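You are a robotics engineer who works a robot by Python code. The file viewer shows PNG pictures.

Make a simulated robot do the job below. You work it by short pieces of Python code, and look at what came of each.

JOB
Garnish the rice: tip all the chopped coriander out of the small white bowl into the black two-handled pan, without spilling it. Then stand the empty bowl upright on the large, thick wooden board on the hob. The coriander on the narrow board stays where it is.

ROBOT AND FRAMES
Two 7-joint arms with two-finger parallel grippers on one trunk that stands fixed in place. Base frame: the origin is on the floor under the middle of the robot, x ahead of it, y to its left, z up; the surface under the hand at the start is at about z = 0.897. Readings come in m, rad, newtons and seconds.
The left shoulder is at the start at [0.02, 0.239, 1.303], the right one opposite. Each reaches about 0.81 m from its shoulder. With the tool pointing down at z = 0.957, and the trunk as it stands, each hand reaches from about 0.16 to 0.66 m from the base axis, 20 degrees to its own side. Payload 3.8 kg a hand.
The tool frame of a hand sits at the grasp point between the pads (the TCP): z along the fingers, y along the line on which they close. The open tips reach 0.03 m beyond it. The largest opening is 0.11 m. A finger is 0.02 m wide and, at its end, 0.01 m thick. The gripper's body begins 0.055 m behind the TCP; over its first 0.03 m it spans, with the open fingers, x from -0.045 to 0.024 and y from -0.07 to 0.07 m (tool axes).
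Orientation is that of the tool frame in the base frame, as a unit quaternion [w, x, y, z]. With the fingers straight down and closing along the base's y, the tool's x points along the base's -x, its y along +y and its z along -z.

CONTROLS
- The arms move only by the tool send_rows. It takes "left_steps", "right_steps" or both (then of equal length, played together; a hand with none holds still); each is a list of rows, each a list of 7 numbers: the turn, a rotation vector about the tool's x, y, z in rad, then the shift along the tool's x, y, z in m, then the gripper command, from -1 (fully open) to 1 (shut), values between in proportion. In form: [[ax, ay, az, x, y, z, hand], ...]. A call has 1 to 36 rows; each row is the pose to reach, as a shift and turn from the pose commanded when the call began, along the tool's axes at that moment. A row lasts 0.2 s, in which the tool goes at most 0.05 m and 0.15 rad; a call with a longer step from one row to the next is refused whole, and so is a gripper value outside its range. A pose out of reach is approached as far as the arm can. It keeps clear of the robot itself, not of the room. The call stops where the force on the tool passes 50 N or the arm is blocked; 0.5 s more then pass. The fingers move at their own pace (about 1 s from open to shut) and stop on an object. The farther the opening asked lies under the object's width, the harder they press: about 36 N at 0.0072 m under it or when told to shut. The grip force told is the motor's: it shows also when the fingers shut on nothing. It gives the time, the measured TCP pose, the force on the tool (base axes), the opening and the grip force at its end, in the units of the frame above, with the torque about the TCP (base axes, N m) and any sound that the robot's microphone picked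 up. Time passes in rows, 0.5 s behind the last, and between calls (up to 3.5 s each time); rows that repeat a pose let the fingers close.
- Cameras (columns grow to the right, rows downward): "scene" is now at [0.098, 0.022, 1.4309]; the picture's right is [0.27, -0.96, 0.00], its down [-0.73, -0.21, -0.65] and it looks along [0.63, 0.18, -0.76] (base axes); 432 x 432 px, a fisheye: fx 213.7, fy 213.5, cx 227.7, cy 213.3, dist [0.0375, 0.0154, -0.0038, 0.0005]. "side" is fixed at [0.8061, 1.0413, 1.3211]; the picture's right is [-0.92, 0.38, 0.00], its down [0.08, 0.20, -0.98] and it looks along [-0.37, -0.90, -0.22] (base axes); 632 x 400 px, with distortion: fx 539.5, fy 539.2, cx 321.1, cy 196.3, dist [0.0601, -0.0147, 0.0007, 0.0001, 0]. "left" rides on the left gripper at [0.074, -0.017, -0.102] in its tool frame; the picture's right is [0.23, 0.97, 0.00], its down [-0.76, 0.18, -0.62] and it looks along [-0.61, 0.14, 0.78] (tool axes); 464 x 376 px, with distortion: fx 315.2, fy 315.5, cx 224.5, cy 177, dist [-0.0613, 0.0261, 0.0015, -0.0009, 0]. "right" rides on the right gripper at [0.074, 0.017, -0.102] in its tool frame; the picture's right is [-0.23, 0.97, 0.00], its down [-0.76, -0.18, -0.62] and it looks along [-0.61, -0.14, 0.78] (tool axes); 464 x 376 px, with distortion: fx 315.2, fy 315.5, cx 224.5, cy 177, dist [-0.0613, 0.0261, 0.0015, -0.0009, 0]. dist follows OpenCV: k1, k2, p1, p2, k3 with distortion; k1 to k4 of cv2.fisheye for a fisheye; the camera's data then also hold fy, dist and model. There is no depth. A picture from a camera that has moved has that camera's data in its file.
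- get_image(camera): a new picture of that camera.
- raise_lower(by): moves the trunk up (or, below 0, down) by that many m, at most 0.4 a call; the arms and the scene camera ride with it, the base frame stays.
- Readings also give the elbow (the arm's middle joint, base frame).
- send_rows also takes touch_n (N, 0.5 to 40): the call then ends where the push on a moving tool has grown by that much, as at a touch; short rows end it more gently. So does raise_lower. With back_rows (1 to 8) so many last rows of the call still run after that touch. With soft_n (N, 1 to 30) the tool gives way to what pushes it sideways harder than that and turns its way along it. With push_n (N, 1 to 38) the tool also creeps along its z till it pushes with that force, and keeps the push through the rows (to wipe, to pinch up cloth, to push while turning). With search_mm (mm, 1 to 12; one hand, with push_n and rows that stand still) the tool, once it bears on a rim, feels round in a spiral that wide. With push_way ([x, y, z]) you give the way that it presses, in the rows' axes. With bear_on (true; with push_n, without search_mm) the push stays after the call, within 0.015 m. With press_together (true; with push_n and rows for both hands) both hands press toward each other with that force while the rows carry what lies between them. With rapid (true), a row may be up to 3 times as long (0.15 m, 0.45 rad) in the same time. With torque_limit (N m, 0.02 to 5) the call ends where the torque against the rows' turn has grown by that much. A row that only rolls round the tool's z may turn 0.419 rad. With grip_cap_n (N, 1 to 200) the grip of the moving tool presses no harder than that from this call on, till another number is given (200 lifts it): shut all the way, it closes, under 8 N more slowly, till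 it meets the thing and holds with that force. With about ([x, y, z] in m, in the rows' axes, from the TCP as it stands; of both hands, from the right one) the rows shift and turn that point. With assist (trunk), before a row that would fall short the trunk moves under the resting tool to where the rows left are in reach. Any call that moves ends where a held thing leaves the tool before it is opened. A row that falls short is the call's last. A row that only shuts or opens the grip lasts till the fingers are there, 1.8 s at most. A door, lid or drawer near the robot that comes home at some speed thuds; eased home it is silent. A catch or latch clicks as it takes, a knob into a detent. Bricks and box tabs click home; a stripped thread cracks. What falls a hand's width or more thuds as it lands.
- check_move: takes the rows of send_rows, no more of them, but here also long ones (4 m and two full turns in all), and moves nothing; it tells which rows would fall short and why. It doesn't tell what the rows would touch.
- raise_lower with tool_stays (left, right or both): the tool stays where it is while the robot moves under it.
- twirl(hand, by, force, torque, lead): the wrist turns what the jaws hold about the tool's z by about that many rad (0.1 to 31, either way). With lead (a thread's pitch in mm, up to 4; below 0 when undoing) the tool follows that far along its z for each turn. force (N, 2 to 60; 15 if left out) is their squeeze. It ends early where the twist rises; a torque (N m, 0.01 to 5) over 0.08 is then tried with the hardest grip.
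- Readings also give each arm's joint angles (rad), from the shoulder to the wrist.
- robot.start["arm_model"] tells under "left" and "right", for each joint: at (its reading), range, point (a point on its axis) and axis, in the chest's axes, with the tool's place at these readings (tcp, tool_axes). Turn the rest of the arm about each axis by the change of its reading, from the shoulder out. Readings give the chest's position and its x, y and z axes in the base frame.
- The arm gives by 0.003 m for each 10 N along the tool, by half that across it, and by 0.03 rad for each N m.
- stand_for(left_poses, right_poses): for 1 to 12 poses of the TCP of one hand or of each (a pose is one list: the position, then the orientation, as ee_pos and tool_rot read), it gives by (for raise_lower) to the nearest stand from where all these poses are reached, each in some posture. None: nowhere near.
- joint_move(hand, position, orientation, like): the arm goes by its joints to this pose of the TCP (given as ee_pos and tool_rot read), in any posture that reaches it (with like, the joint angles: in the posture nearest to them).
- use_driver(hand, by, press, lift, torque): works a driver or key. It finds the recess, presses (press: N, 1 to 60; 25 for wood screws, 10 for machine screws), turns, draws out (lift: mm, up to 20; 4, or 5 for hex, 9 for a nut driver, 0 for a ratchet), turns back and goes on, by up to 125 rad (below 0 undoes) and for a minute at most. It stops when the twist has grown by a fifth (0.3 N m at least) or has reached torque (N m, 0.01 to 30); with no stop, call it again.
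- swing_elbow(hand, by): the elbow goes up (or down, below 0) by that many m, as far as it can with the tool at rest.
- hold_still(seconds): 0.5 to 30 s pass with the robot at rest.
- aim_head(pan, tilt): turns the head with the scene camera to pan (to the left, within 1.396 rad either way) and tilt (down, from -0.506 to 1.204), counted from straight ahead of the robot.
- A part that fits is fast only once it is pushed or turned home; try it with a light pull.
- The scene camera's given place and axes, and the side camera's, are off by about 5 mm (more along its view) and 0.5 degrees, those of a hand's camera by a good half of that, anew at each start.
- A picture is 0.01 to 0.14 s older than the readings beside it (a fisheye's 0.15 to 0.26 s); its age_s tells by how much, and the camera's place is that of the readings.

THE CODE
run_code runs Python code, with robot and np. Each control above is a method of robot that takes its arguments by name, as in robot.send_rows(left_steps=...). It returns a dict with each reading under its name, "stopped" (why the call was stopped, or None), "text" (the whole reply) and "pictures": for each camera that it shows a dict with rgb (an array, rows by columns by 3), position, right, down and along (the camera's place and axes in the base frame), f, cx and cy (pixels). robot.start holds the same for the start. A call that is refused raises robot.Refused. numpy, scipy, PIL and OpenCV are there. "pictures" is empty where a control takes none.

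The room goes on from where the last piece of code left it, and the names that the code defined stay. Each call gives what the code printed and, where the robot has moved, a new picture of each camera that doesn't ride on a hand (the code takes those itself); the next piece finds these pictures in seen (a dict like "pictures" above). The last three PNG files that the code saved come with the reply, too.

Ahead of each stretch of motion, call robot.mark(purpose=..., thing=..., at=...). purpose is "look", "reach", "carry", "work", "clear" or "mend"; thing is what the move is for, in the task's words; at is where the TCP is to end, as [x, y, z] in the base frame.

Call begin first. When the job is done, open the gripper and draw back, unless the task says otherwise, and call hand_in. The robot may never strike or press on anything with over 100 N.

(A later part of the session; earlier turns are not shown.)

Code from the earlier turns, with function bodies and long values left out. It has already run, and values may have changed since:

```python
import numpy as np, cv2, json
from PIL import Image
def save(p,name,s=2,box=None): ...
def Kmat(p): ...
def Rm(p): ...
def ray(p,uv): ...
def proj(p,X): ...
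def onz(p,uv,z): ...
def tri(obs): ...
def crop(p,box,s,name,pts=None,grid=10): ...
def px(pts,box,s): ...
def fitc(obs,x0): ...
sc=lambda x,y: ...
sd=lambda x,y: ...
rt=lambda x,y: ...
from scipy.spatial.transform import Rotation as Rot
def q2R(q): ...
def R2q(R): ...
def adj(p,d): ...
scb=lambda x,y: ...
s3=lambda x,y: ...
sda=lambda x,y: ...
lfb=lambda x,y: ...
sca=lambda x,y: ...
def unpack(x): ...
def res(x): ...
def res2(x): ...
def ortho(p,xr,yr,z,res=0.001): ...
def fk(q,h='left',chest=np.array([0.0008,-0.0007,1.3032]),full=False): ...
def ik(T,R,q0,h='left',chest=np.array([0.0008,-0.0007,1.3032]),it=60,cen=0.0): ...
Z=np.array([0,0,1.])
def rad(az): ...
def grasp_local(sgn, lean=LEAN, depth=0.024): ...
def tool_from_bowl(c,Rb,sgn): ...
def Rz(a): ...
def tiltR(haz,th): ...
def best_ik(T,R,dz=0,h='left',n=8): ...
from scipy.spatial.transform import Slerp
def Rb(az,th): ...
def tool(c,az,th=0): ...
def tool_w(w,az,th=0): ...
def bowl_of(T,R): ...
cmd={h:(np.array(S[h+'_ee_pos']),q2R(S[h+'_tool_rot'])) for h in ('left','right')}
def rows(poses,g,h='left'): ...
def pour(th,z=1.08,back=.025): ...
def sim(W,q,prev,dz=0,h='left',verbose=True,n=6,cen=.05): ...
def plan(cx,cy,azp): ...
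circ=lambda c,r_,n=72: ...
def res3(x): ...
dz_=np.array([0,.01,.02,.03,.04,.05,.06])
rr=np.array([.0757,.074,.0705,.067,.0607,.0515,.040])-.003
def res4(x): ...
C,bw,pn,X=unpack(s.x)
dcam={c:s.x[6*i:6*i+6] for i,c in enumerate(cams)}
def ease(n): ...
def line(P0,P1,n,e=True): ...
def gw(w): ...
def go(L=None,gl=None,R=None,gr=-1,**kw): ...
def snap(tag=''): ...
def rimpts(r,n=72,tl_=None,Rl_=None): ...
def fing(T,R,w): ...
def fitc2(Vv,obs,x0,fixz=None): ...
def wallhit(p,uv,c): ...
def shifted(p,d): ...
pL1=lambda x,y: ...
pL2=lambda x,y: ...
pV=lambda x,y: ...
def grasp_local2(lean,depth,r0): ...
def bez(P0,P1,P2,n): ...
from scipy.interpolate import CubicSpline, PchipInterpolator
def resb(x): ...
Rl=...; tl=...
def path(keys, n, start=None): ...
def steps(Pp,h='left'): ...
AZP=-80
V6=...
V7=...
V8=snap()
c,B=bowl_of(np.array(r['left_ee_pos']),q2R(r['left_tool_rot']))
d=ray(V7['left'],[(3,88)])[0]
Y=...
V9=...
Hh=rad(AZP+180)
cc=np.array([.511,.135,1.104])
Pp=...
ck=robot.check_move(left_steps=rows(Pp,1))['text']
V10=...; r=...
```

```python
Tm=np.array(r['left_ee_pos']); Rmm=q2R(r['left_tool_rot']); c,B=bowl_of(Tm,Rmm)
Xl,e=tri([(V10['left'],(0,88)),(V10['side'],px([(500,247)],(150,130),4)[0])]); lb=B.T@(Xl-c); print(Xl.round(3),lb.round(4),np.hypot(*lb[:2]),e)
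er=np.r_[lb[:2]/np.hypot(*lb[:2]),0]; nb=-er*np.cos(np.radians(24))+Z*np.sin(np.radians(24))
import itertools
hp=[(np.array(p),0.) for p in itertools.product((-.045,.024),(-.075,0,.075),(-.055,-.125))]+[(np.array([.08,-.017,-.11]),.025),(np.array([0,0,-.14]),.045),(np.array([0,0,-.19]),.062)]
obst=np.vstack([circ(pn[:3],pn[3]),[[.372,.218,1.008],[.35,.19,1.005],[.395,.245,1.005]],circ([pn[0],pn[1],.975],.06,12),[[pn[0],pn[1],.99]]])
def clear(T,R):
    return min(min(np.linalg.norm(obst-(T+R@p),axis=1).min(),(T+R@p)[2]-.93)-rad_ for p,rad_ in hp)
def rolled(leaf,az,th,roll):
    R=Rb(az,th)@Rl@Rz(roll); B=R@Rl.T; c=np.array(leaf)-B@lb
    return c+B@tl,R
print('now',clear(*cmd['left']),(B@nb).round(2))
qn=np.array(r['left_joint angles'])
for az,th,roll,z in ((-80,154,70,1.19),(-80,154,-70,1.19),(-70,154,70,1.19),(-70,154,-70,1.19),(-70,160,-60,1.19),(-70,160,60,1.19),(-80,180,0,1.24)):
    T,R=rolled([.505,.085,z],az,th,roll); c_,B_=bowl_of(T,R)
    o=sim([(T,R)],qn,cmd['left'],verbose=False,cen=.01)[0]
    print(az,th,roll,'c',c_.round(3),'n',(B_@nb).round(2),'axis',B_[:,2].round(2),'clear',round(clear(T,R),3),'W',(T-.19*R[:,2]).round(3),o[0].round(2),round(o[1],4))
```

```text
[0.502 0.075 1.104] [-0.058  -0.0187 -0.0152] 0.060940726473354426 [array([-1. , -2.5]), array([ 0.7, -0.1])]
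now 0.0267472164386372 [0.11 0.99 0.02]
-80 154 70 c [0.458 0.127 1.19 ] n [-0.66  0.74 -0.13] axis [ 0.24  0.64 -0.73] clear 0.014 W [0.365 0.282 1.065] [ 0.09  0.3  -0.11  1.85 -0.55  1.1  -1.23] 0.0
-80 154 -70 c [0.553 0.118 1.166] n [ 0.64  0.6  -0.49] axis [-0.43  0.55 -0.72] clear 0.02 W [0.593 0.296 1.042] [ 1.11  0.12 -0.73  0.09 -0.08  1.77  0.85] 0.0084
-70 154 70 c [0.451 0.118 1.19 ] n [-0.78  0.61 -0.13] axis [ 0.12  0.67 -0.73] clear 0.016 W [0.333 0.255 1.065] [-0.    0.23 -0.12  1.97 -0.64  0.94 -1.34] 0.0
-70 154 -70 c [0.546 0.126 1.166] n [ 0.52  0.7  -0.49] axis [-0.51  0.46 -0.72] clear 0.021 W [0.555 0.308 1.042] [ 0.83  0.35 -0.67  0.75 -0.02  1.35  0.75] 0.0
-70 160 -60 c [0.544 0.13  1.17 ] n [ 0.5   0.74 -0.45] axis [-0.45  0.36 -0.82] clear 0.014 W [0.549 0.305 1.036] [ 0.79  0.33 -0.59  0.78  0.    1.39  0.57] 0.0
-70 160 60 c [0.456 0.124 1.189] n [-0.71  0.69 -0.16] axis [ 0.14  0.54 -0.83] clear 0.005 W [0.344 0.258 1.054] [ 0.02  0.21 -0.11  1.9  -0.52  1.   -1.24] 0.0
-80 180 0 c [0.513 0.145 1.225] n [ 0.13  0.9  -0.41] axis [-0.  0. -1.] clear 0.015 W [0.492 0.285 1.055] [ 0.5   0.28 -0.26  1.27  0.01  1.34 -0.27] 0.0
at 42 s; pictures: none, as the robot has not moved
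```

```python
c_,B_=bowl_of(*cmd['left']); l0=c_+B_@lb; l1=np.array([.503,.085,1.20])
Pp=[]
for t in ease(16):
    tz=1-(1-t)**1.5
    p=l0+(l1-l0)*np.array([t,t,tz]); Pp.append(rolled(p,AZP+14*t,154-2*t,-75*t))
print(steps(Pp),[round(clear(*p),3) for p in Pp],(bowl_of(*Pp[-1])[1]@nb).round(2))
ck=robot.check_move(left_steps=rows(Pp,1))['text']; print(ck)
if ck.startswith('every row') and min(clear(*p) for p in Pp)>.02:
    robot.mark(purpose='work',thing='tip the last coriander leaf into the black pan',at=[float(a) for a in Pp[-1][0]])
    r=go(Pp,1)
    V11=snap(); rp=rimpts(r)
    crop(V11['left'],(0,0,464,376),2,'a.png',grid=20)
    crop(V11['side'],(150,100,420,360),4,'b.png')
    crop(V11['scene'],(150,110,320,290),6,'c.png')
```

```text
(np.float64(0.011685179998704822), 0.10823755807304636) [np.float64(0.029), np.float64(0.033), np.float64(0.038), np.float64(0.042), np.float64(0.046), np.float64(0.049), np.float64(0.051), np.float64(0.052), np.float64(0.052), np.float64(0.049), np.float64(0.046), np.float64(0.041), np.float64(0.036), np.float64(0.032), np.float64(0.028), np.float64(0.027)] [ 0.48  0.71 -0.52]
every row is in reach
time_s: 45.9
left_ee_pos: [0.5952, 0.1781, 1.1767]
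left_tool_rot: [0.821, 0.277, 0.31, -0.391]
left_contact_force: [0.4, 0.1, -2.8]
left_ft_torque: [0.19, -0.12, 0.02]
left_grip_width: 0.0124
left_finger_force: 35.9
left_joint angles: [0.771, 0.417, -0.667, 0.927, -0.003, 1.196, 0.784]
left_elbow: [0.2489, 0.3522, 1.1021]
right_ee_pos: [0.3579, -0.5299, 1.2485]
right_tool_rot: [-0.001, 0.261, 0.965, 0.0]
right_contact_force: [0.1, -0.5, -0.1]
right_ft_torque: [-0.04, -0.01, 0.02]
right_grip_width: 0.1101
right_finger_force: 0.0
right_joint angles: [1.902, 1.457, -1.517, 1.642, -1.503, 1.951, -2.417]
right_elbow: [0.081, -0.5567, 1.3269]
left joints allow a turn about the tool's z of: [4.189, -2.443]
trunk travel left (down, up): [-0.4, 0.17]
chest position: [-0.0004, -0.0004, 1.3035]
chest axes: [[1.0, 0.0, -0.0002], [0.0, 1.0, 0.0], [0.0002, 0.0, 1.0]]
head pan, tilt: [0.278, 0.857]
at 46 s; pictures: scene, side, a.png, b.png, c.png
```

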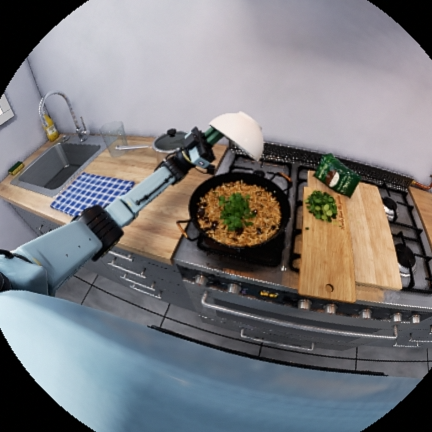

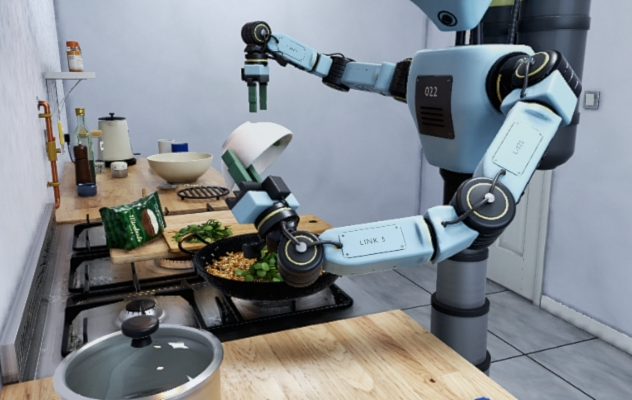

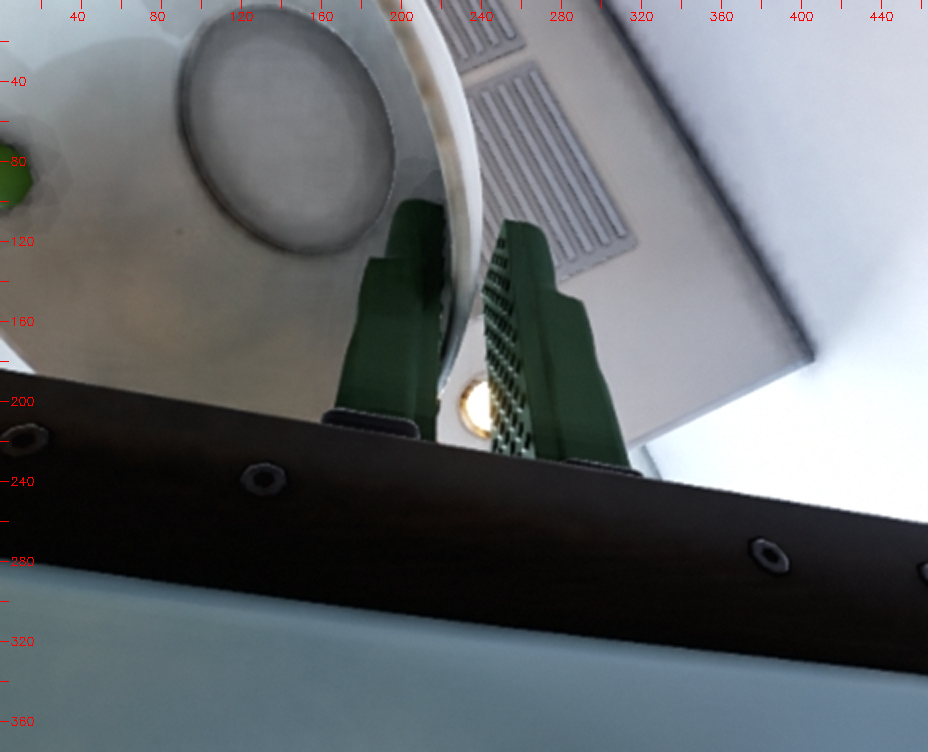

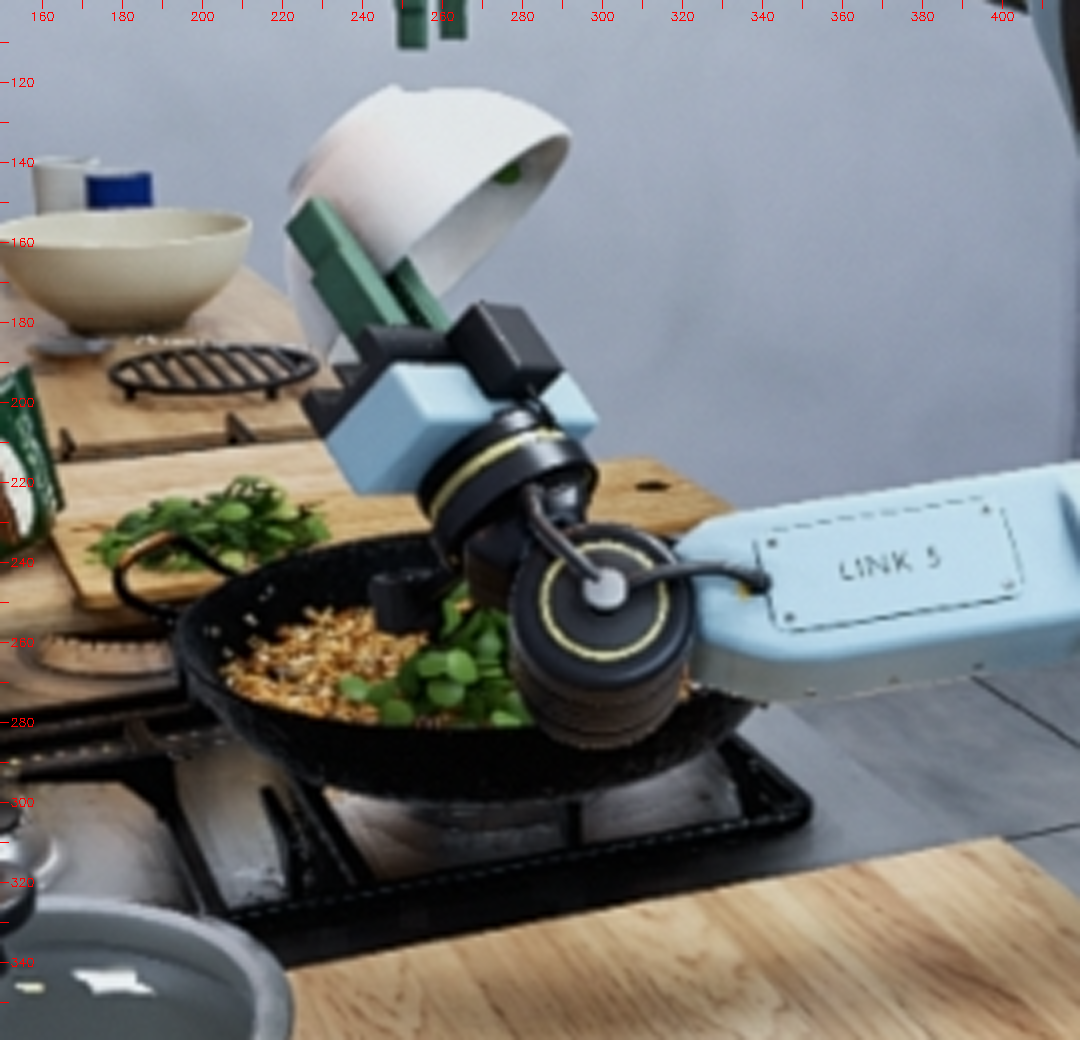

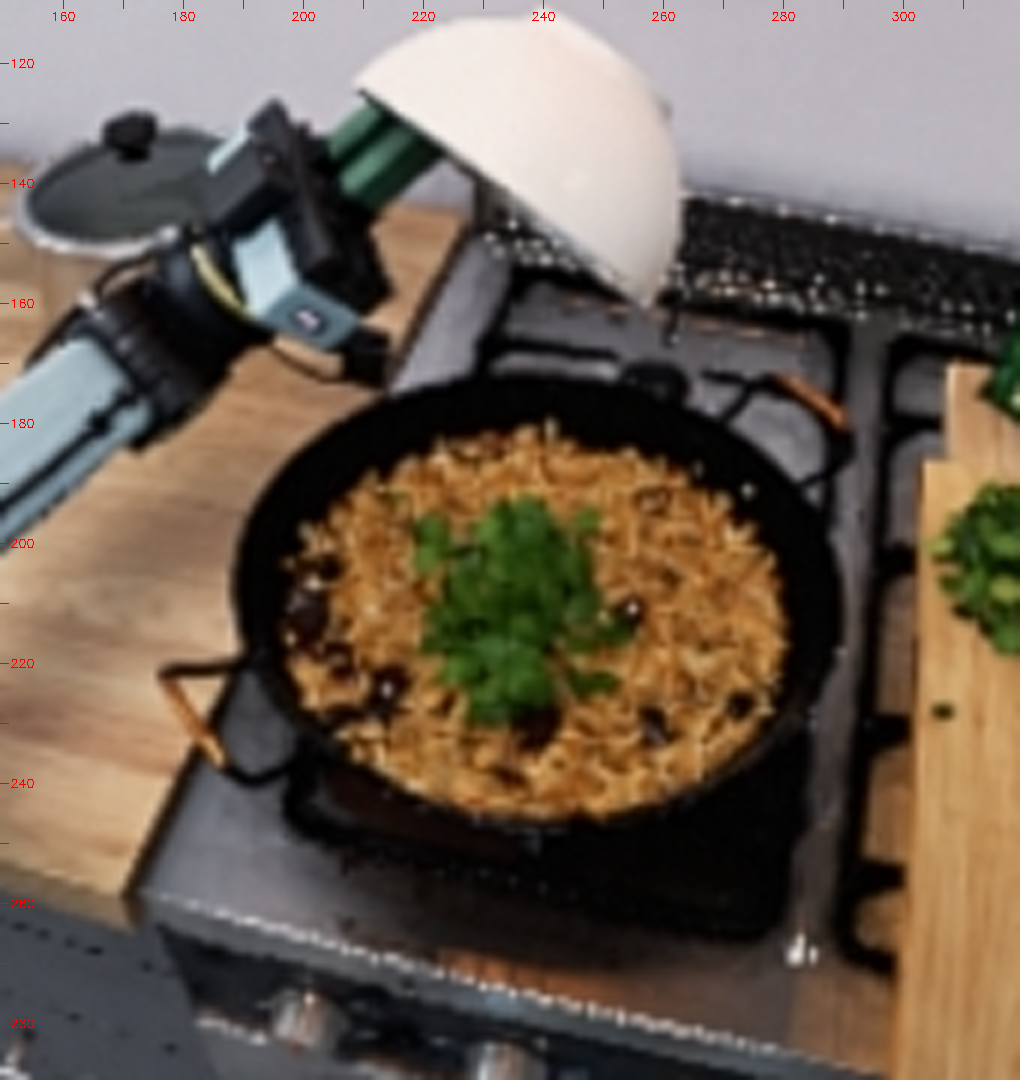

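```python
T0,R0=cmd['left']
Pp=[(T0+Z*a,R0) for a in (.055,.115,.115,.015,.115,.015,.015)]
ck=robot.check_move(left_steps=rows(Pp,1))['text']; print(ck)
if ck.startswith('every row'):
    robot.mark(purpose='work',thing='shake the last coriander leaf into the black pan',at=[float(a) for a in Pp[-1][0]])
    r=go(Pp,1,rapid=True)
    V12=snap(); rp=rimpts(r)
    crop(V12['left'],(0,0,464,376),2,'a.png',grid=20)
    crop(V12['side'],(150,100,420,360),4,'b.png')
    crop(V12['scene'],(150,110,320,290),6,'c.png')
```

```text
every row is in reach
time_s: 48.3
left_ee_pos: [0.5985, 0.1762, 1.1929]
left_tool_rot: [0.821, 0.275, 0.309, -0.393]
left_contact_force: [0.2, -0.1, -4.4]
left_ft_torque: [0.23, -0.13, 0.0]
left_grip_width: 0.0124
left_finger_force: 36.0
left_joint angles: [0.785, 0.422, -0.656, 0.962, -0.009, 1.155, 0.808]
left_elbow: [0.2497, 0.3551, 1.1052]
right_ee_pos: [0.3582, -0.5299, 1.2484]
right_tool_rot: [-0.001, 0.261, 0.965, 0.0]
right_contact_force: [0.1, 0.8, -0.6]
right_ft_torque: [-0.01, 0.04, -0.02]
right_grip_width: 0.1101
right_finger_force: 0.0
right_joint angles: [1.902, 1.457, -1.517, 1.642, -1.503, 1.951, -2.417]
right_elbow: [0.081, -0.5567, 1.3269]
left joints allow a turn about the tool's z of: [4.189, -2.443]
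trunk travel left (down, up): [-0.4, 0.17]
chest position: [-0.0001, -0.0003, 1.3035]
chest axes: [[1.0, 0.0, -0.0005], [0.0, 1.0, -0.0001], [0.0005, 0.0001, 1.0]]
head pan, tilt: [0.278, 0.857]
at 48 s; pictures: scene, side, a.png, b.png, c.png
```

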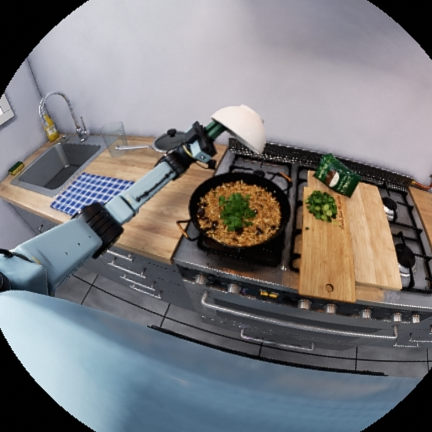

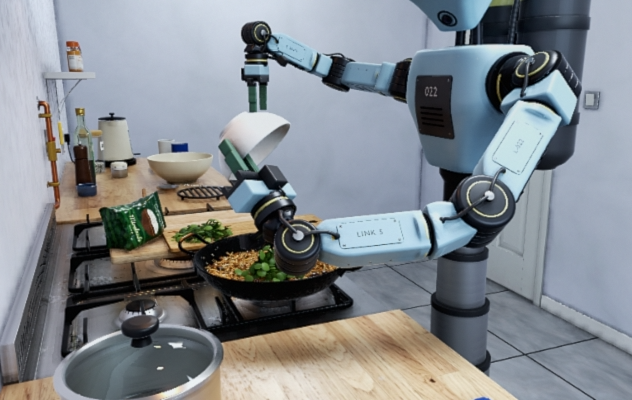

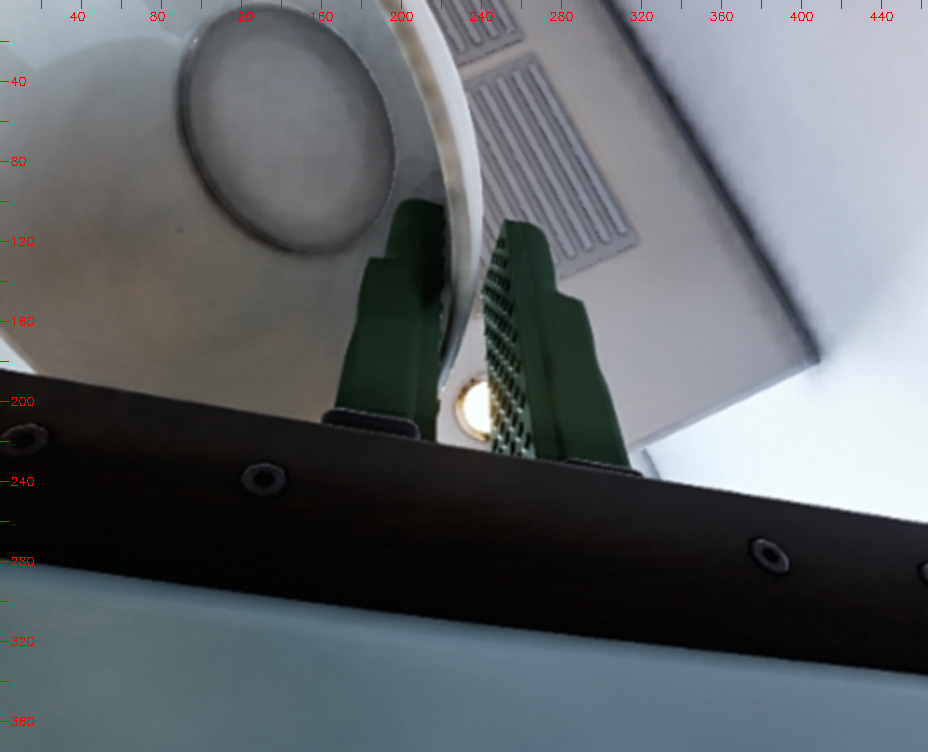

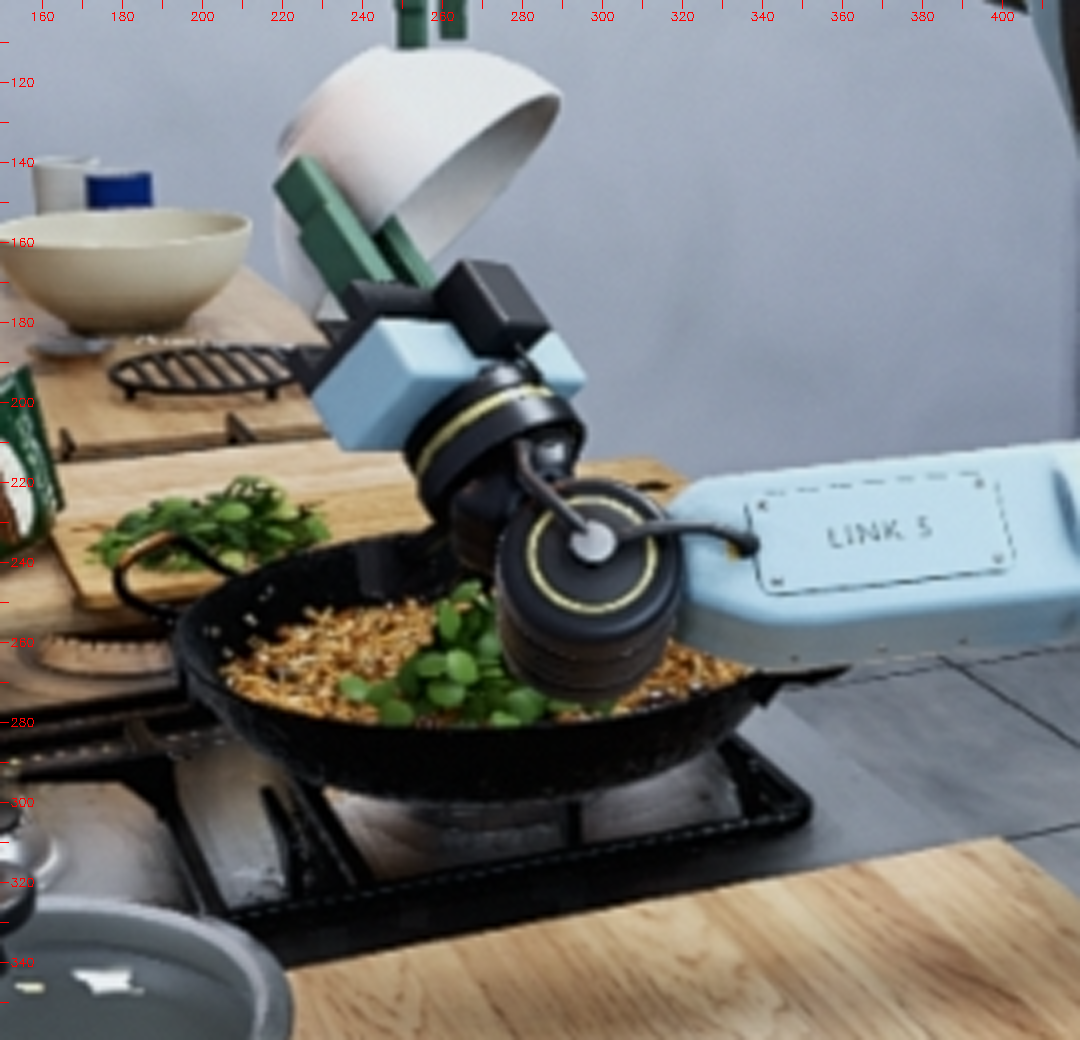

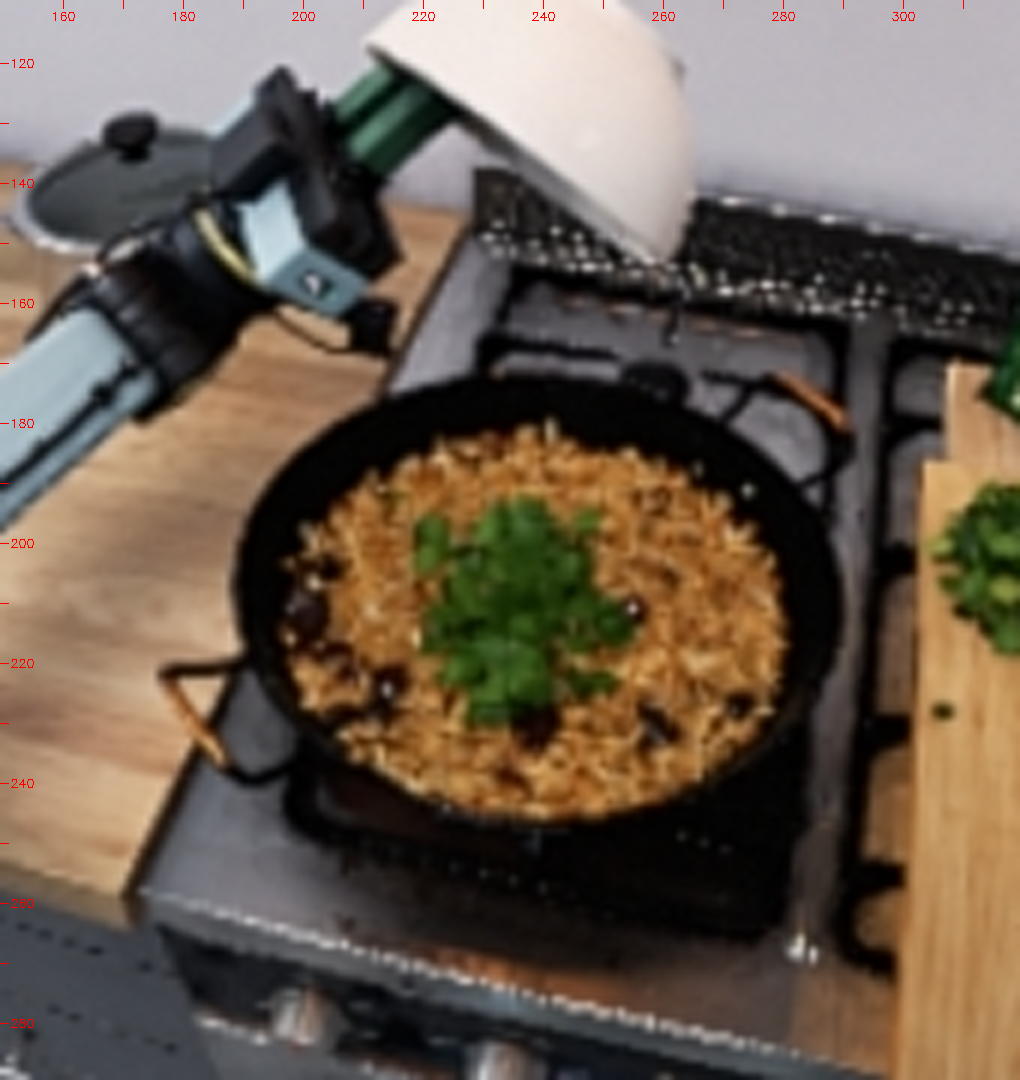

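```python
qn=np.array(r['left_joint angles'])
BZ=.953; HB=.9764-.9075
for cx,cy,azp in ((.43,-.325,108),(.44,-.325,108),(.43,-.32,105),(.425,-.325,110),(.42,-.32,110)):
    F=tool([cx,cy,BZ+HB],azp); q,e=ik(*F,np.array([1.4,-.3,-1.7,1.05,-1.72,1.15,-1.39]),cen=.02); print(cx,cy,azp,q.round(2),round(e,4))
CF=np.array([.43,-.322,BZ+HB]); AZF=108
F=tool(CF,AZF); wf=F[0]-.19*F[1][:,2]
w0=cmd['left'][0]-.19*cmd['left'][1][:,2]; print(w0,wf)
def path2(keys,n):
    k=np.array(keys,float); f=CubicSpline(k[:,0],k[:,1:],bc_type='clamped'); v=f(np.linspace(k[0,0],k[-1,0],n+1)[1:])
    out=[]
    for a in v:
        R=Rb(a[3],a[4])@Rl@Rz(a[5]); out.append((a[:3]+.19*R[:,2],R))
    return out
keys=[[0,*w0,-66,152,-75],[1.8,.515,.265,1.17,-80,112,-40],[3.2,.465,.15,1.285,-116,54,-8],[4.4,.425,.0,1.315,-168,14,0],[5.8,wf[0]+.003,wf[1]+.035,wf[2]+.072,-232,0,0],[7.2,wf[0],wf[1],wf[2]+.022,AZF-360,0,0]]
Pp=path2(keys,36); print(steps(Pp))
o=sim(Pp,qn,cmd['left'],verbose=False,n=1,cen=.01)
for p,(q,e) in list(zip(Pp,o))[1::2]:
    c_,B_=bowl_of(*p); print(c_.round(3),np.degrees(np.arccos(B_[2,2])).round(),round(clear(*p),3),q.round(2),round(e,4))
print(robot.check_move(left_steps=rows(Pp,1))['text'])
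print(robot.check_move(left_steps=rows(Pp[1:]+[(F[0]-.004*Z,F[1])],1))['text'])
```

```text
0.43 -0.325 108 [ 1.35 -0.38 -1.69  0.99 -1.79  1.07 -1.42] 0.0
0.44 -0.325 108 [ 1.35 -0.38 -1.67  0.94 -1.78  1.08 -1.47] 0.0049
0.43 -0.32 105 [ 1.35 -0.35 -1.68  1.   -1.77  1.07 -1.49] 0.0
0.425 -0.325 110 [ 1.36 -0.37 -1.7   1.03 -1.82  1.08 -1.34] 0.0
0.42 -0.32 110 [ 1.36 -0.35 -1.71  1.08 -1.83  1.08 -1.3 ] 0.0
[0.53926657 0.31022933 1.06602393] [ 0.3834793  -0.18872808  1.19142798]
(np.float64(0.035097510209217746), 0.21985850216973252)
[0.542 0.119 1.186] 131.0 0.042 [ 0.77  0.45 -0.66  1.02 -0.03  1.11  0.79] 0.0
[0.541 0.099 1.177] 128.0 0.055 [ 0.79  0.49 -0.71  1.1  -0.11  1.02  0.75] 0.0
[0.534 0.074 1.159] 121.0 0.067 [ 0.83  0.55 -0.8   1.21 -0.24  0.91  0.72] 0.0
[0.516 0.055 1.133] 112.0 0.087 [ 0.91  0.62 -0.94  1.34 -0.41  0.82  0.74] 0.0
[0.488 0.05  1.106] 100.0 0.112 [ 1.05  0.68 -1.11  1.46 -0.63  0.81  0.79] 0.0
[0.456 0.061 1.082] 86.0 0.119 [ 1.21  0.7  -1.28  1.57 -0.85  0.9   0.84] 0.0
[0.433 0.084 1.07 ] 70.0 0.135 [ 1.35  0.68 -1.4   1.65 -1.03  1.08  0.81] 0.0
[0.429 0.107 1.072] 54.0 0.144 [ 1.46  0.61 -1.48  1.7  -1.17  1.29  0.7 ] 0.0
[0.449 0.112 1.084] 38.0 0.166 [ 1.56  0.51 -1.56  1.71 -1.3   1.46  0.52] 0.0
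[0.485 0.086 1.101] 25.0 0.187 [ 1.64  0.38 -1.62  1.69 -1.44  1.54  0.28] 0.0
[0.518 0.023 1.116] 14.0 0.186 [ 1.68  0.24 -1.66  1.63 -1.59  1.51  0.02] 0.0
[ 0.531 -0.066  1.122] 7.0 0.172 [ 1.68  0.09 -1.69  1.54 -1.7   1.42 -0.26] 0.0
[ 0.519 -0.159  1.117] 3.0 0.158 [ 1.64 -0.05 -1.69  1.43 -1.76  1.3  -0.54] 0.0
[ 0.491 -0.235  1.103] 1.0 0.15 [ 1.59 -0.17 -1.69  1.31 -1.77  1.2  -0.82] 0.0
[ 0.462 -0.284  1.084] 0.0 0.148 [ 1.53 -0.27 -1.69  1.2  -1.75  1.13 -1.07] 0.0
[ 0.443 -0.31   1.065] 0.0 0.147 [ 1.48 -0.32 -1.7   1.11 -1.74  1.09 -1.25] 0.0
[ 0.433 -0.32   1.05 ] 0.0 0.136 [ 1.44 -0.35 -1.71  1.06 -1.73  1.08 -1.35] 0.0
code34:19: RuntimeWarning: invalid value encountered in arccos
  c_,B_=bowl_of(*p); print(c_.round(3),np.degrees(np.arccos(B_[2,2])).round(),round(clear(*p),3),q.round(2),round(e,4))
[ 0.43  -0.322  1.044] nan 0.13 [ 1.43 -0.36 -1.71  1.04 -1.73  1.08 -1.39] 0.0
left hand would fall short: row 22, 23, 24, 25, 26, 27, 28, 29, 30, 31, 32, 33, 34, 35, 36 (row 22: the arm would meet the robot's body; short by 0.003 m and 0.681 rad; another posture of the arm reaches the last pose; with assist the robot looks for a place from which the rows are in reach)
left hand would fall short: row 21, 22, 23, 24, 25, 26, 27, 28, 29, 30, 31, 32, 33, 34, 35, 36 (row 21: the arm would meet the robot's body; short by 0.003 m and 0.681 rad; another posture of the arm reaches the last pose; with assist the robot looks for a place from which the rows are in reach)
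at 48 s; pictures: scene, side
```

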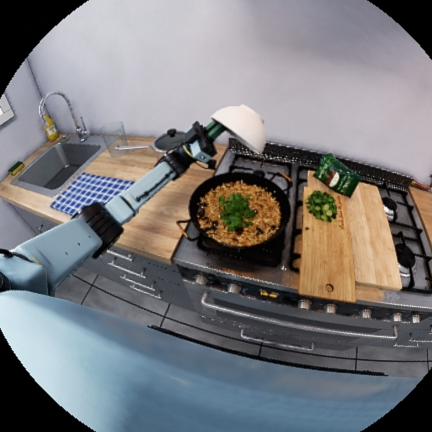

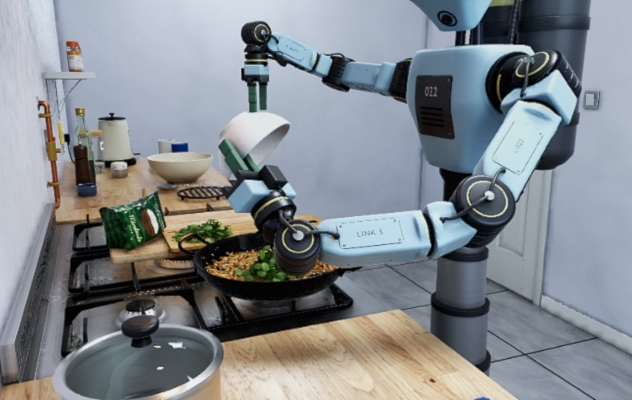

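```python
CF=np.array([.428,-.32,BZ+HB]); AZF=107
F=tool(CF,AZF); wf=F[0]-.19*F[1][:,2]
sl=Slerp([0,1],Rot.from_matrix([cmd['left'][1],F[1]]))
k=np.array([[0,*w0,0],[1.6,.515,.245,1.16,.2],[3.0,.465,.07,1.255,.58],[4.4,.41,-.11,1.268,.92],[6.0,wf[0],wf[1],wf[2]+.022,1]])
n=30; tt=np.linspace(0,6,n+1)[1:]
vw=CubicSpline(k[:,0],k[:,1:4],bc_type='clamped')(tt); u=np.clip(tt/5.4,0,1); vs=u*u*(3-2*u)
Pp=[(w+.19*sl(a).as_matrix()[:,2],sl(a).as_matrix()) for w,a in zip(vw,vs)]
print(steps(Pp))
o=sim(Pp,qn,cmd['left'],verbose=False,n=1,cen=.01)
prof=[(.0757,0),(.0705,-.02),(.0607,-.04),(.034,-.069)]
bp=np.vstack([circ([0,0,z],r_,24) for r_,z in prof])
for p,(q,e) in list(zip(Pp,o))[1::2]:
    c_,B_=bowl_of(*p); Y=c_+bp@B_.T
    print(c_.round(3),np.degrees(np.arccos(min(1,B_[2,2]))).round(),'low',Y[:,2].min().round(3),'xmax',Y[:,0].max().round(3),round(clear(*p),3),q.round(2),round(e,4))
print(robot.check_move(left_steps=rows(Pp,1))['text'])
print(robot.check_move(left_steps=rows(Pp+[(F[0]-.004*Z,F[1])],1))['text'])
```

```text
(np.float64(0.03183182314016273), 0.13366071918851966)
[0.546 0.123 1.195] 131.0 low 1.138 xmax 0.618 0.043 [ 0.77  0.45 -0.66  1.03 -0.    1.09  0.83] 0.0
[0.557 0.109 1.211] 125.0 low 1.15 xmax 0.628 0.056 [ 0.77  0.47 -0.68  1.13  0.    0.91  0.89] 0.0
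[0.572 0.086 1.23 ] 117.0 low 1.162 xmax 0.646 0.079 [ 0.79  0.51 -0.73  1.26  0.    0.65  0.98] 0.0
[0.587 0.054 1.243] 106.0 low 1.17 xmax 0.664 0.109 [ 0.86  0.54 -0.83  1.39  0.01  0.34  1.11] 0.0
[0.6   0.013 1.247] 93.0 low 1.171 xmax 0.676 0.122 [ 0.99  0.56 -1.02  1.49  0.06  0.02  1.27] 0.0
[ 0.604 -0.034  1.239] 79.0 low 1.165 xmax 0.681 0.138 [ 1.18  0.54 -1.25  1.56  0.23 -0.28  1.39] 0.0
[ 0.597 -0.083  1.222] 64.0 low 1.15 xmax 0.673 0.161 [ 1.32  0.45 -1.4   1.59  0.47 -0.55  1.43] 0.0
[ 0.578 -0.131  1.198] 49.0 low 1.126 xmax 0.651 0.163 [ 1.38  0.32 -1.44  1.57  0.69 -0.79  1.48] 0.0
[ 0.55  -0.177  1.171] 35.0 low 1.095 xmax 0.622 0.144 [ 1.41  0.18 -1.45  1.52  0.87 -0.98  1.54] 0.0
[ 0.516 -0.218  1.144] 23.0 low 1.067 xmax 0.588 0.136 [ 1.4   0.03 -1.44  1.44  1.   -1.13  1.6 ] 0.0
[ 0.482 -0.254  1.117] 12.0 low 1.042 xmax 0.556 0.143 [ 1.38 -0.1  -1.44  1.34  1.11 -1.22  1.66] 0.0
[ 0.454 -0.282  1.09 ] 5.0 low 1.018 xmax 0.529 0.138 [ 1.34 -0.2  -1.45  1.24  1.17 -1.26  1.69] 0.0
[ 0.436 -0.302  1.066] 1.0 low 0.997 xmax 0.512 0.138 [ 1.31 -0.28 -1.46  1.15  1.19 -1.27  1.7 ] 0.0
[ 0.43  -0.315  1.05 ] 0.0 low 0.981 xmax 0.505 0.137 [ 1.28 -0.33 -1.48  1.08  1.18 -1.24  1.69] 0.0
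[ 0.428 -0.32   1.044] 0.0 low 0.975 xmax 0.504 0.13 [ 1.27 -0.34 -1.49  1.06  1.18 -1.23  1.69] 0.0
every row is in reach
every row is in reach
at 48 s; pictures: scene, side
```

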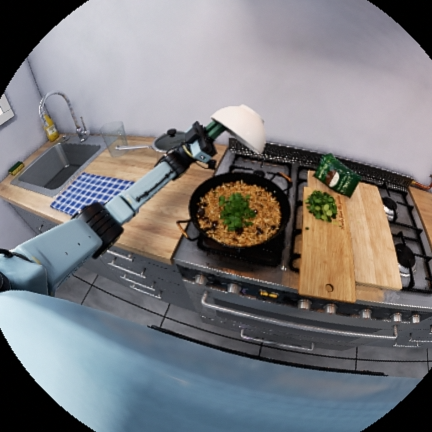

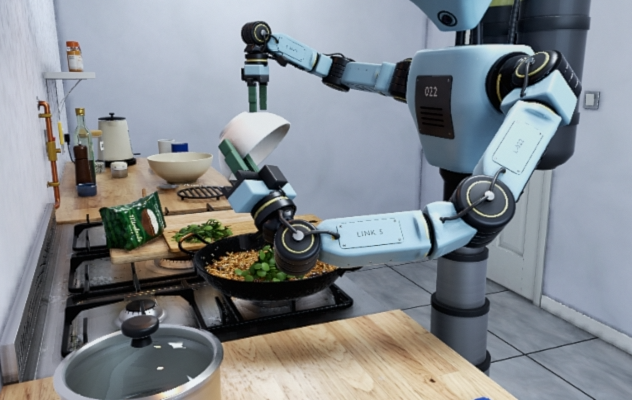

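```python
Vn=snap(); Vn['right']=adj(robot.get_image(camera='right')['pictures']['right'],dcam['right'])
N=300; gx=np.linspace(-1,1,N); U_,W_=np.meshgrid(gx,gx); rho=np.hypot(U_,W_); ph=np.arctan2(W_,U_)
pr=np.array([(0,-.062),(.028,-.061),(.0485,-.05),(.0577,-.04),(.064,-.03),(.0675,-.02),(.071,-.01),(.0725,0)]); sarc=np.r_[0,np.cumsum(np.linalg.norm(np.diff(pr,axis=0),axis=1))]; sarc/=sarc[-1]
Yb=np.stack([np.interp(rho,sarc,pr[:,0])*np.cos(ph),np.interp(rho,sarc,pr[:,0])*np.sin(ph),np.interp(rho,sarc,pr[:,1])],-1).reshape(-1,3)
def unwrap(p,T,q,label):
    c,B=bowl_of(np.array(T),q2R(q)); cam=B.T@(p['position']-c); t=-Yb[:,2]/(cam[2]-Yb[:,2]); hit=Yb+(cam-Yb)*t[:,None]
    ok=(cam[2]>0)&(np.hypot(hit[:,0],hit[:,1])<.0715)&(rho.ravel()<1)
    uv=proj(p,c+Yb@B.T).astype(np.float32).reshape(N,N,2); im=cv2.remap(p['rgb'],uv[...,0],uv[...,1],cv2.INTER_LINEAR,borderValue=(60,0,90)); im[~ok.reshape(N,N)]=(60,0,90); im[rho>1]=0
    cv2.putText(im,label,(3,14),0,.5,(255,255,0),1); return im
p7=([0.5062,0.1559,1.1385],[0.786,0.613,0.046,0.067]); p9=([0.5013,0.1924,1.1482],[0.892,0.444,0.033,0.078]); p12=(r['left_ee_pos'],r['left_tool_rot'])
ims=[unwrap(V7['side'],*p7,'side 125'),unwrap(V9['side'],*p9,'side 148'),unwrap(Vn['left'],*p12,'left now'),unwrap(Vn['side'],*p12,'side now'),unwrap(Vn['scene'],*p12,'scene now'),unwrap(V6['side'],[0.5329,-0.0009,1.1364],[0.165,0.983,0.083,0.008],'side 40 (full)')]
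Image.fromarray(np.vstack([np.hstack(ims[:3]),np.hstack(ims[3:])])).save('a.png')
```

```text
at 48 s; pictures: a.png
```

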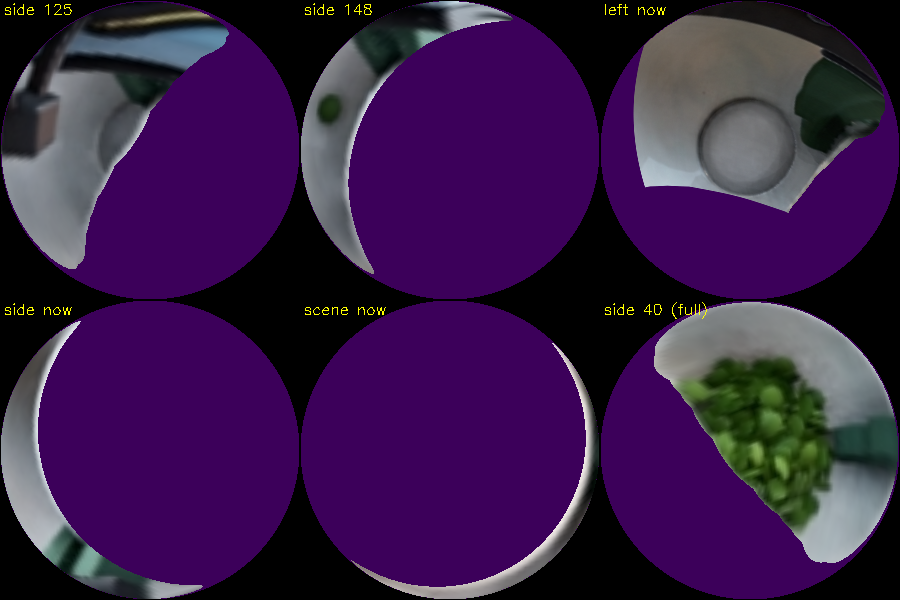

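```python
fw=CubicSpline(k[:,0],k[:,1:4],bc_type='clamped')
def at_tau(t):
    u=min(t/5.4,1); R=sl(u*u*(3-2*u)).as_matrix(); return fw(t)+.19*R[:,2],R
TS=3.1
x=np.linspace(0,1,21)[1:]; tau=TS*(x+x*x-x**3)   # eases out; the path itself eases in
Pp=[at_tau(t) for t in tau]; print(steps(Pp))
ck=robot.check_move(left_steps=rows(Pp,1))['text']; print(ck)
if ck.startswith('every row'):
    robot.mark(purpose='carry',thing='empty bowl, to the large thick wooden board',at=[float(a) for a in F[0]])
    r=go(Pp,1)
    V13=snap(); rp=rimpts(r); print(Pp[-1][0],np.round(R2q(Pp[-1][1]),3))
    crop(V13['left'],(0,0,464,376),2,'a.png',grid=20)
    crop(V13['scene'],(170,90,370,290),5,'b.png')
    pp=(r['left_ee_pos'],r['left_tool_rot'])
    Image.fromarray(np.hstack([unwrap(V13[c],*pp,c) for c in ('scene','side','left')])).save('c.png')
```

```text
(np.float64(0.02066484365780187), 0.11889182693541836)
every row is in reach
time_s: 52.7
left_ee_pos: [0.5937, -0.0504, 1.1748]
left_tool_rot: [0.423, 0.032, 0.848, -0.318]
left_contact_force: [0.5, -1.0, -3.8]
left_ft_torque: [0.25, 0.02, 0.01]
left_grip_width: 0.0123
left_finger_force: 36.2
left_joint angles: [1.33, 0.351, -1.379, 1.581, 0.641, -0.754, 1.405]
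left_elbow: [0.3247, 0.3246, 1.234]
right_ee_pos: [0.3579, -0.53, 1.2485]
right_tool_rot: [-0.001, 0.261, 0.965, 0.0]
right_contact_force: [1.0, 0.2, -0.4]
right_ft_torque: [-0.02, 0.01, 0.01]
right_grip_width: 0.1101
right_finger_force: 0.2
right_joint angles: [1.902, 1.457, -1.515, 1.642, -1.503, 1.951, -2.417]
right_elbow: [0.081, -0.5567, 1.3269]
left joints allow a turn about the tool's z of: [6.283, -2.618]
trunk travel left (down, up): [-0.4, 0.17]
chest position: [-0.0004, -0.0004, 1.3035]
chest axes: [[1.0, 0.0, -0.0003], [0.0, 1.0, 0.0], [0.0003, 0.0, 1.0]]
head pan, tilt: [0.278, 0.857]
[ 0.5935619  -0.05140696  1.17538426] [ 0.423  0.03   0.848 -0.317]
at 53 s; pictures: scene, side, a.png, b.png, c.png
```

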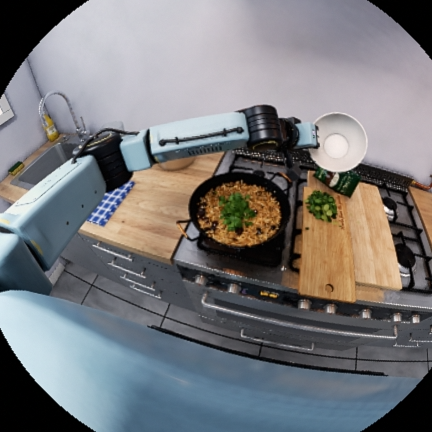

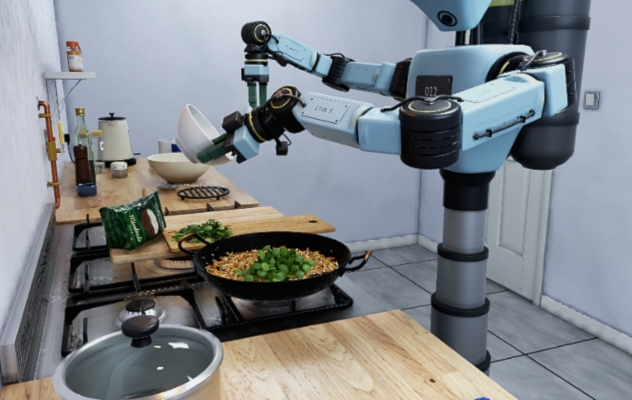

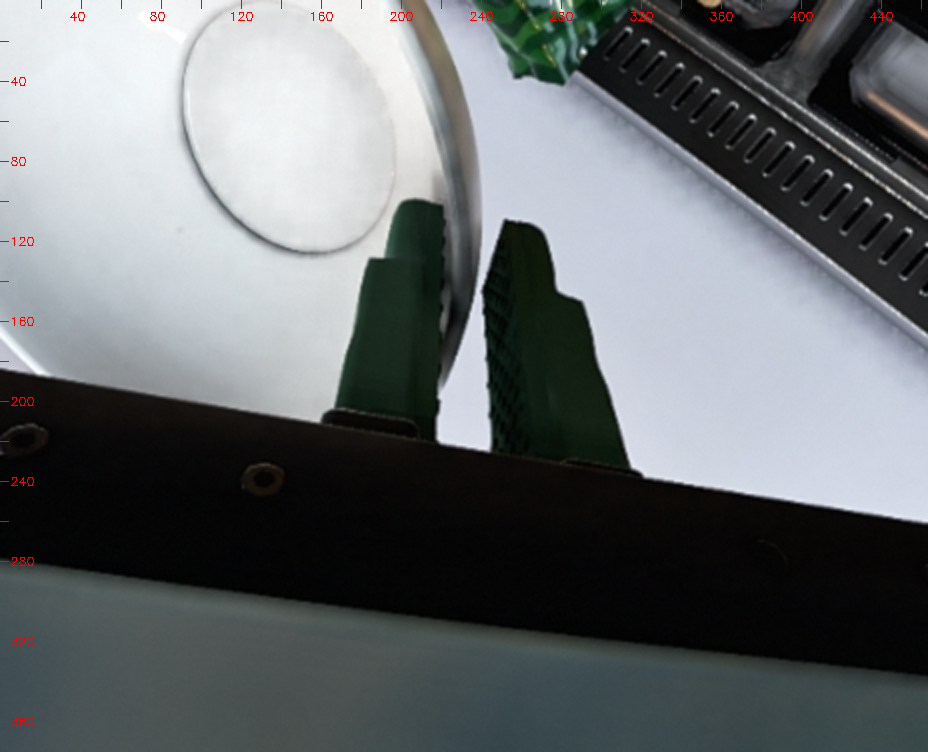

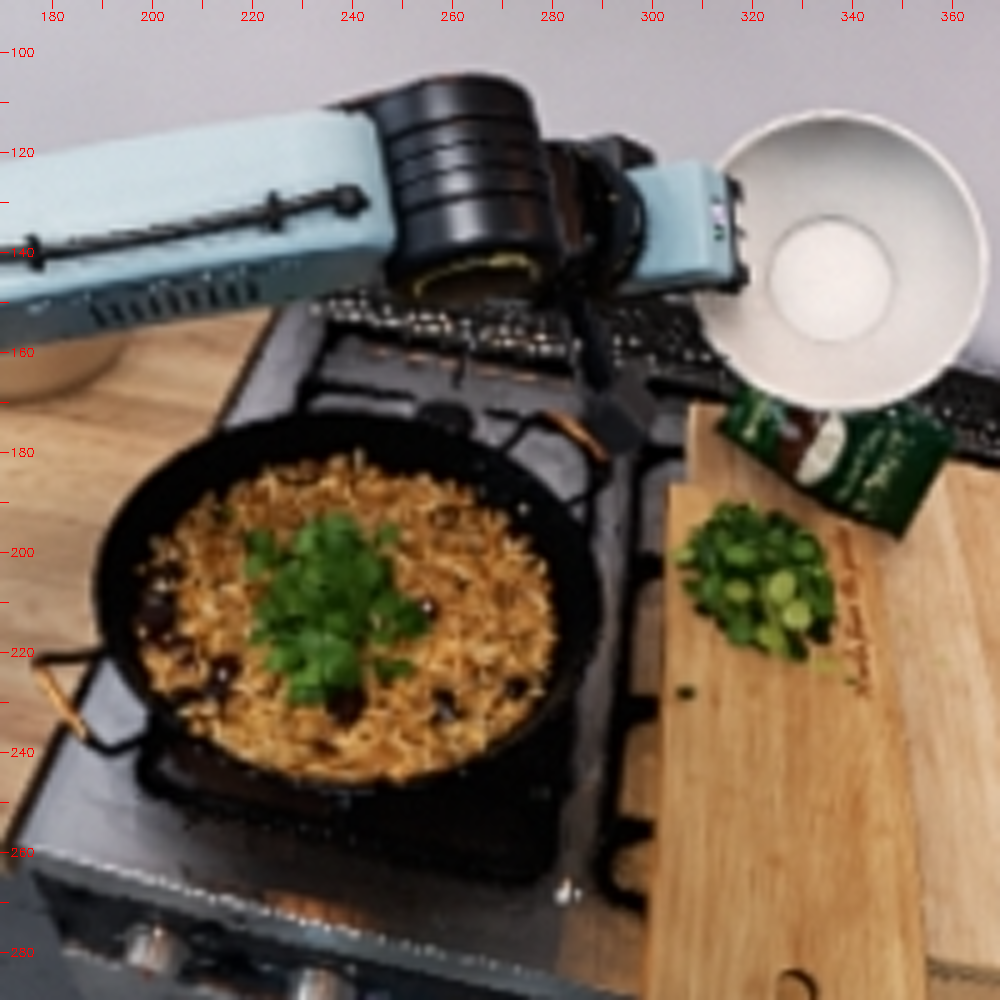

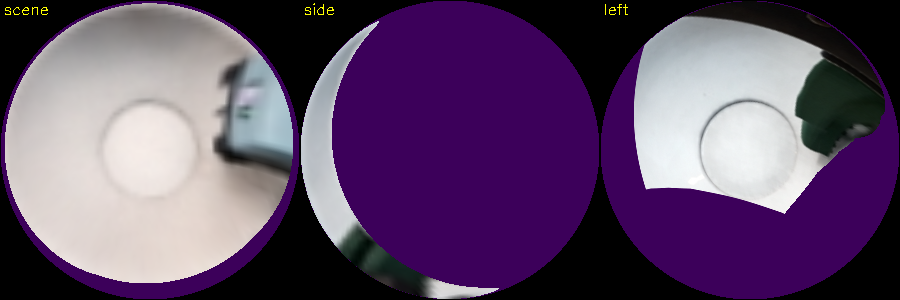

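```python
x=np.linspace(0,1,18)[1:]; tau=TS+(6-TS)*(2*x*x-x**3)
Pp=[at_tau(t) for t in tau]; print(steps(Pp))
ck=robot.check_move(left_steps=rows(Pp+[(F[0]-.004*Z,F[1])],1))['text']; print(ck)
if ck.startswith('every row'):
    robot.mark(purpose='carry',thing='empty bowl, to the large thick wooden board',at=[float(a) for a in F[0]])
    r=go(Pp,1)
    V14=snap(); rp=rimpts(r); print(Pp[-1][0],np.round(R2q(Pp[-1][1]),3))
    c_,B_=bowl_of(np.array(r['left_ee_pos']),q2R(r['left_tool_rot'])); print(c_,B_[:,2])
    ft=circ([c_[0],c_[1],BZ],.034,24)
    crop(V14['left'],(0,0,464,376),2,'a.png',grid=20)
    crop(V14['scene'],(280,150,432,320),6,'b.png',pts=np.vstack([proj(V14['scene'],rp),proj(V14['scene'],ft)]))
    crop(V14['side'],(160,140,340,260),7,'c.png',pts=np.vstack([proj(V14['side'],rp),proj(V14['side'],ft)]))
```

```text
(np.float64(0.03068746253412706), 0.10419651708384194)
every row is in reach
time_s: 57.3
left_ee_pos: [0.4069, -0.2498, 1.0362]
left_tool_rot: [0.035, -0.144, 0.973, -0.177]
left_contact_force: [-0.3, -0.2, -2.9]
left_ft_torque: [0.22, 0.03, -0.01]
left_grip_width: 0.0124
left_finger_force: 35.7
left_joint angles: [1.223, -0.354, -1.431, 1.042, 1.108, -1.265, 1.665]
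left_elbow: [0.2946, 0.0986, 1.2101]
right_ee_pos: [0.3579, -0.5301, 1.2484]
right_tool_rot: [-0.001, 0.261, 0.965, 0.0]
right_contact_force: [0.7, -0.8, -0.5]
right_ft_torque: [0.0, -0.03, -0.01]
right_grip_width: 0.1101
right_finger_force: 0.0
right_joint angles: [1.899, 1.461, -1.518, 1.644, -1.503, 1.946, -2.417]
right_elbow: [0.0823, -0.5562, 1.328]
left joints allow a turn about the tool's z of: [4.712, -1.047]
trunk travel left (down, up): [-0.4, 0.17]
chest position: [0.0003, -0.0002, 1.3047]
chest axes: [[1.0, 0.0, -0.0002], [0.0, 1.0, 0.0002], [0.0002, -0.0002, 1.0]]
head pan, tilt: [0.278, 0.857]
[ 0.40628028 -0.24964813  1.03584416] [ 0.035 -0.144  0.973 -0.177]
[ 0.42864718 -0.32014944  1.04420279] [-7.19681136e-04 -9.76614645e-04  9.99999264e-01]
at 57 s; pictures: scene, side, a.png, b.png, c.png
```

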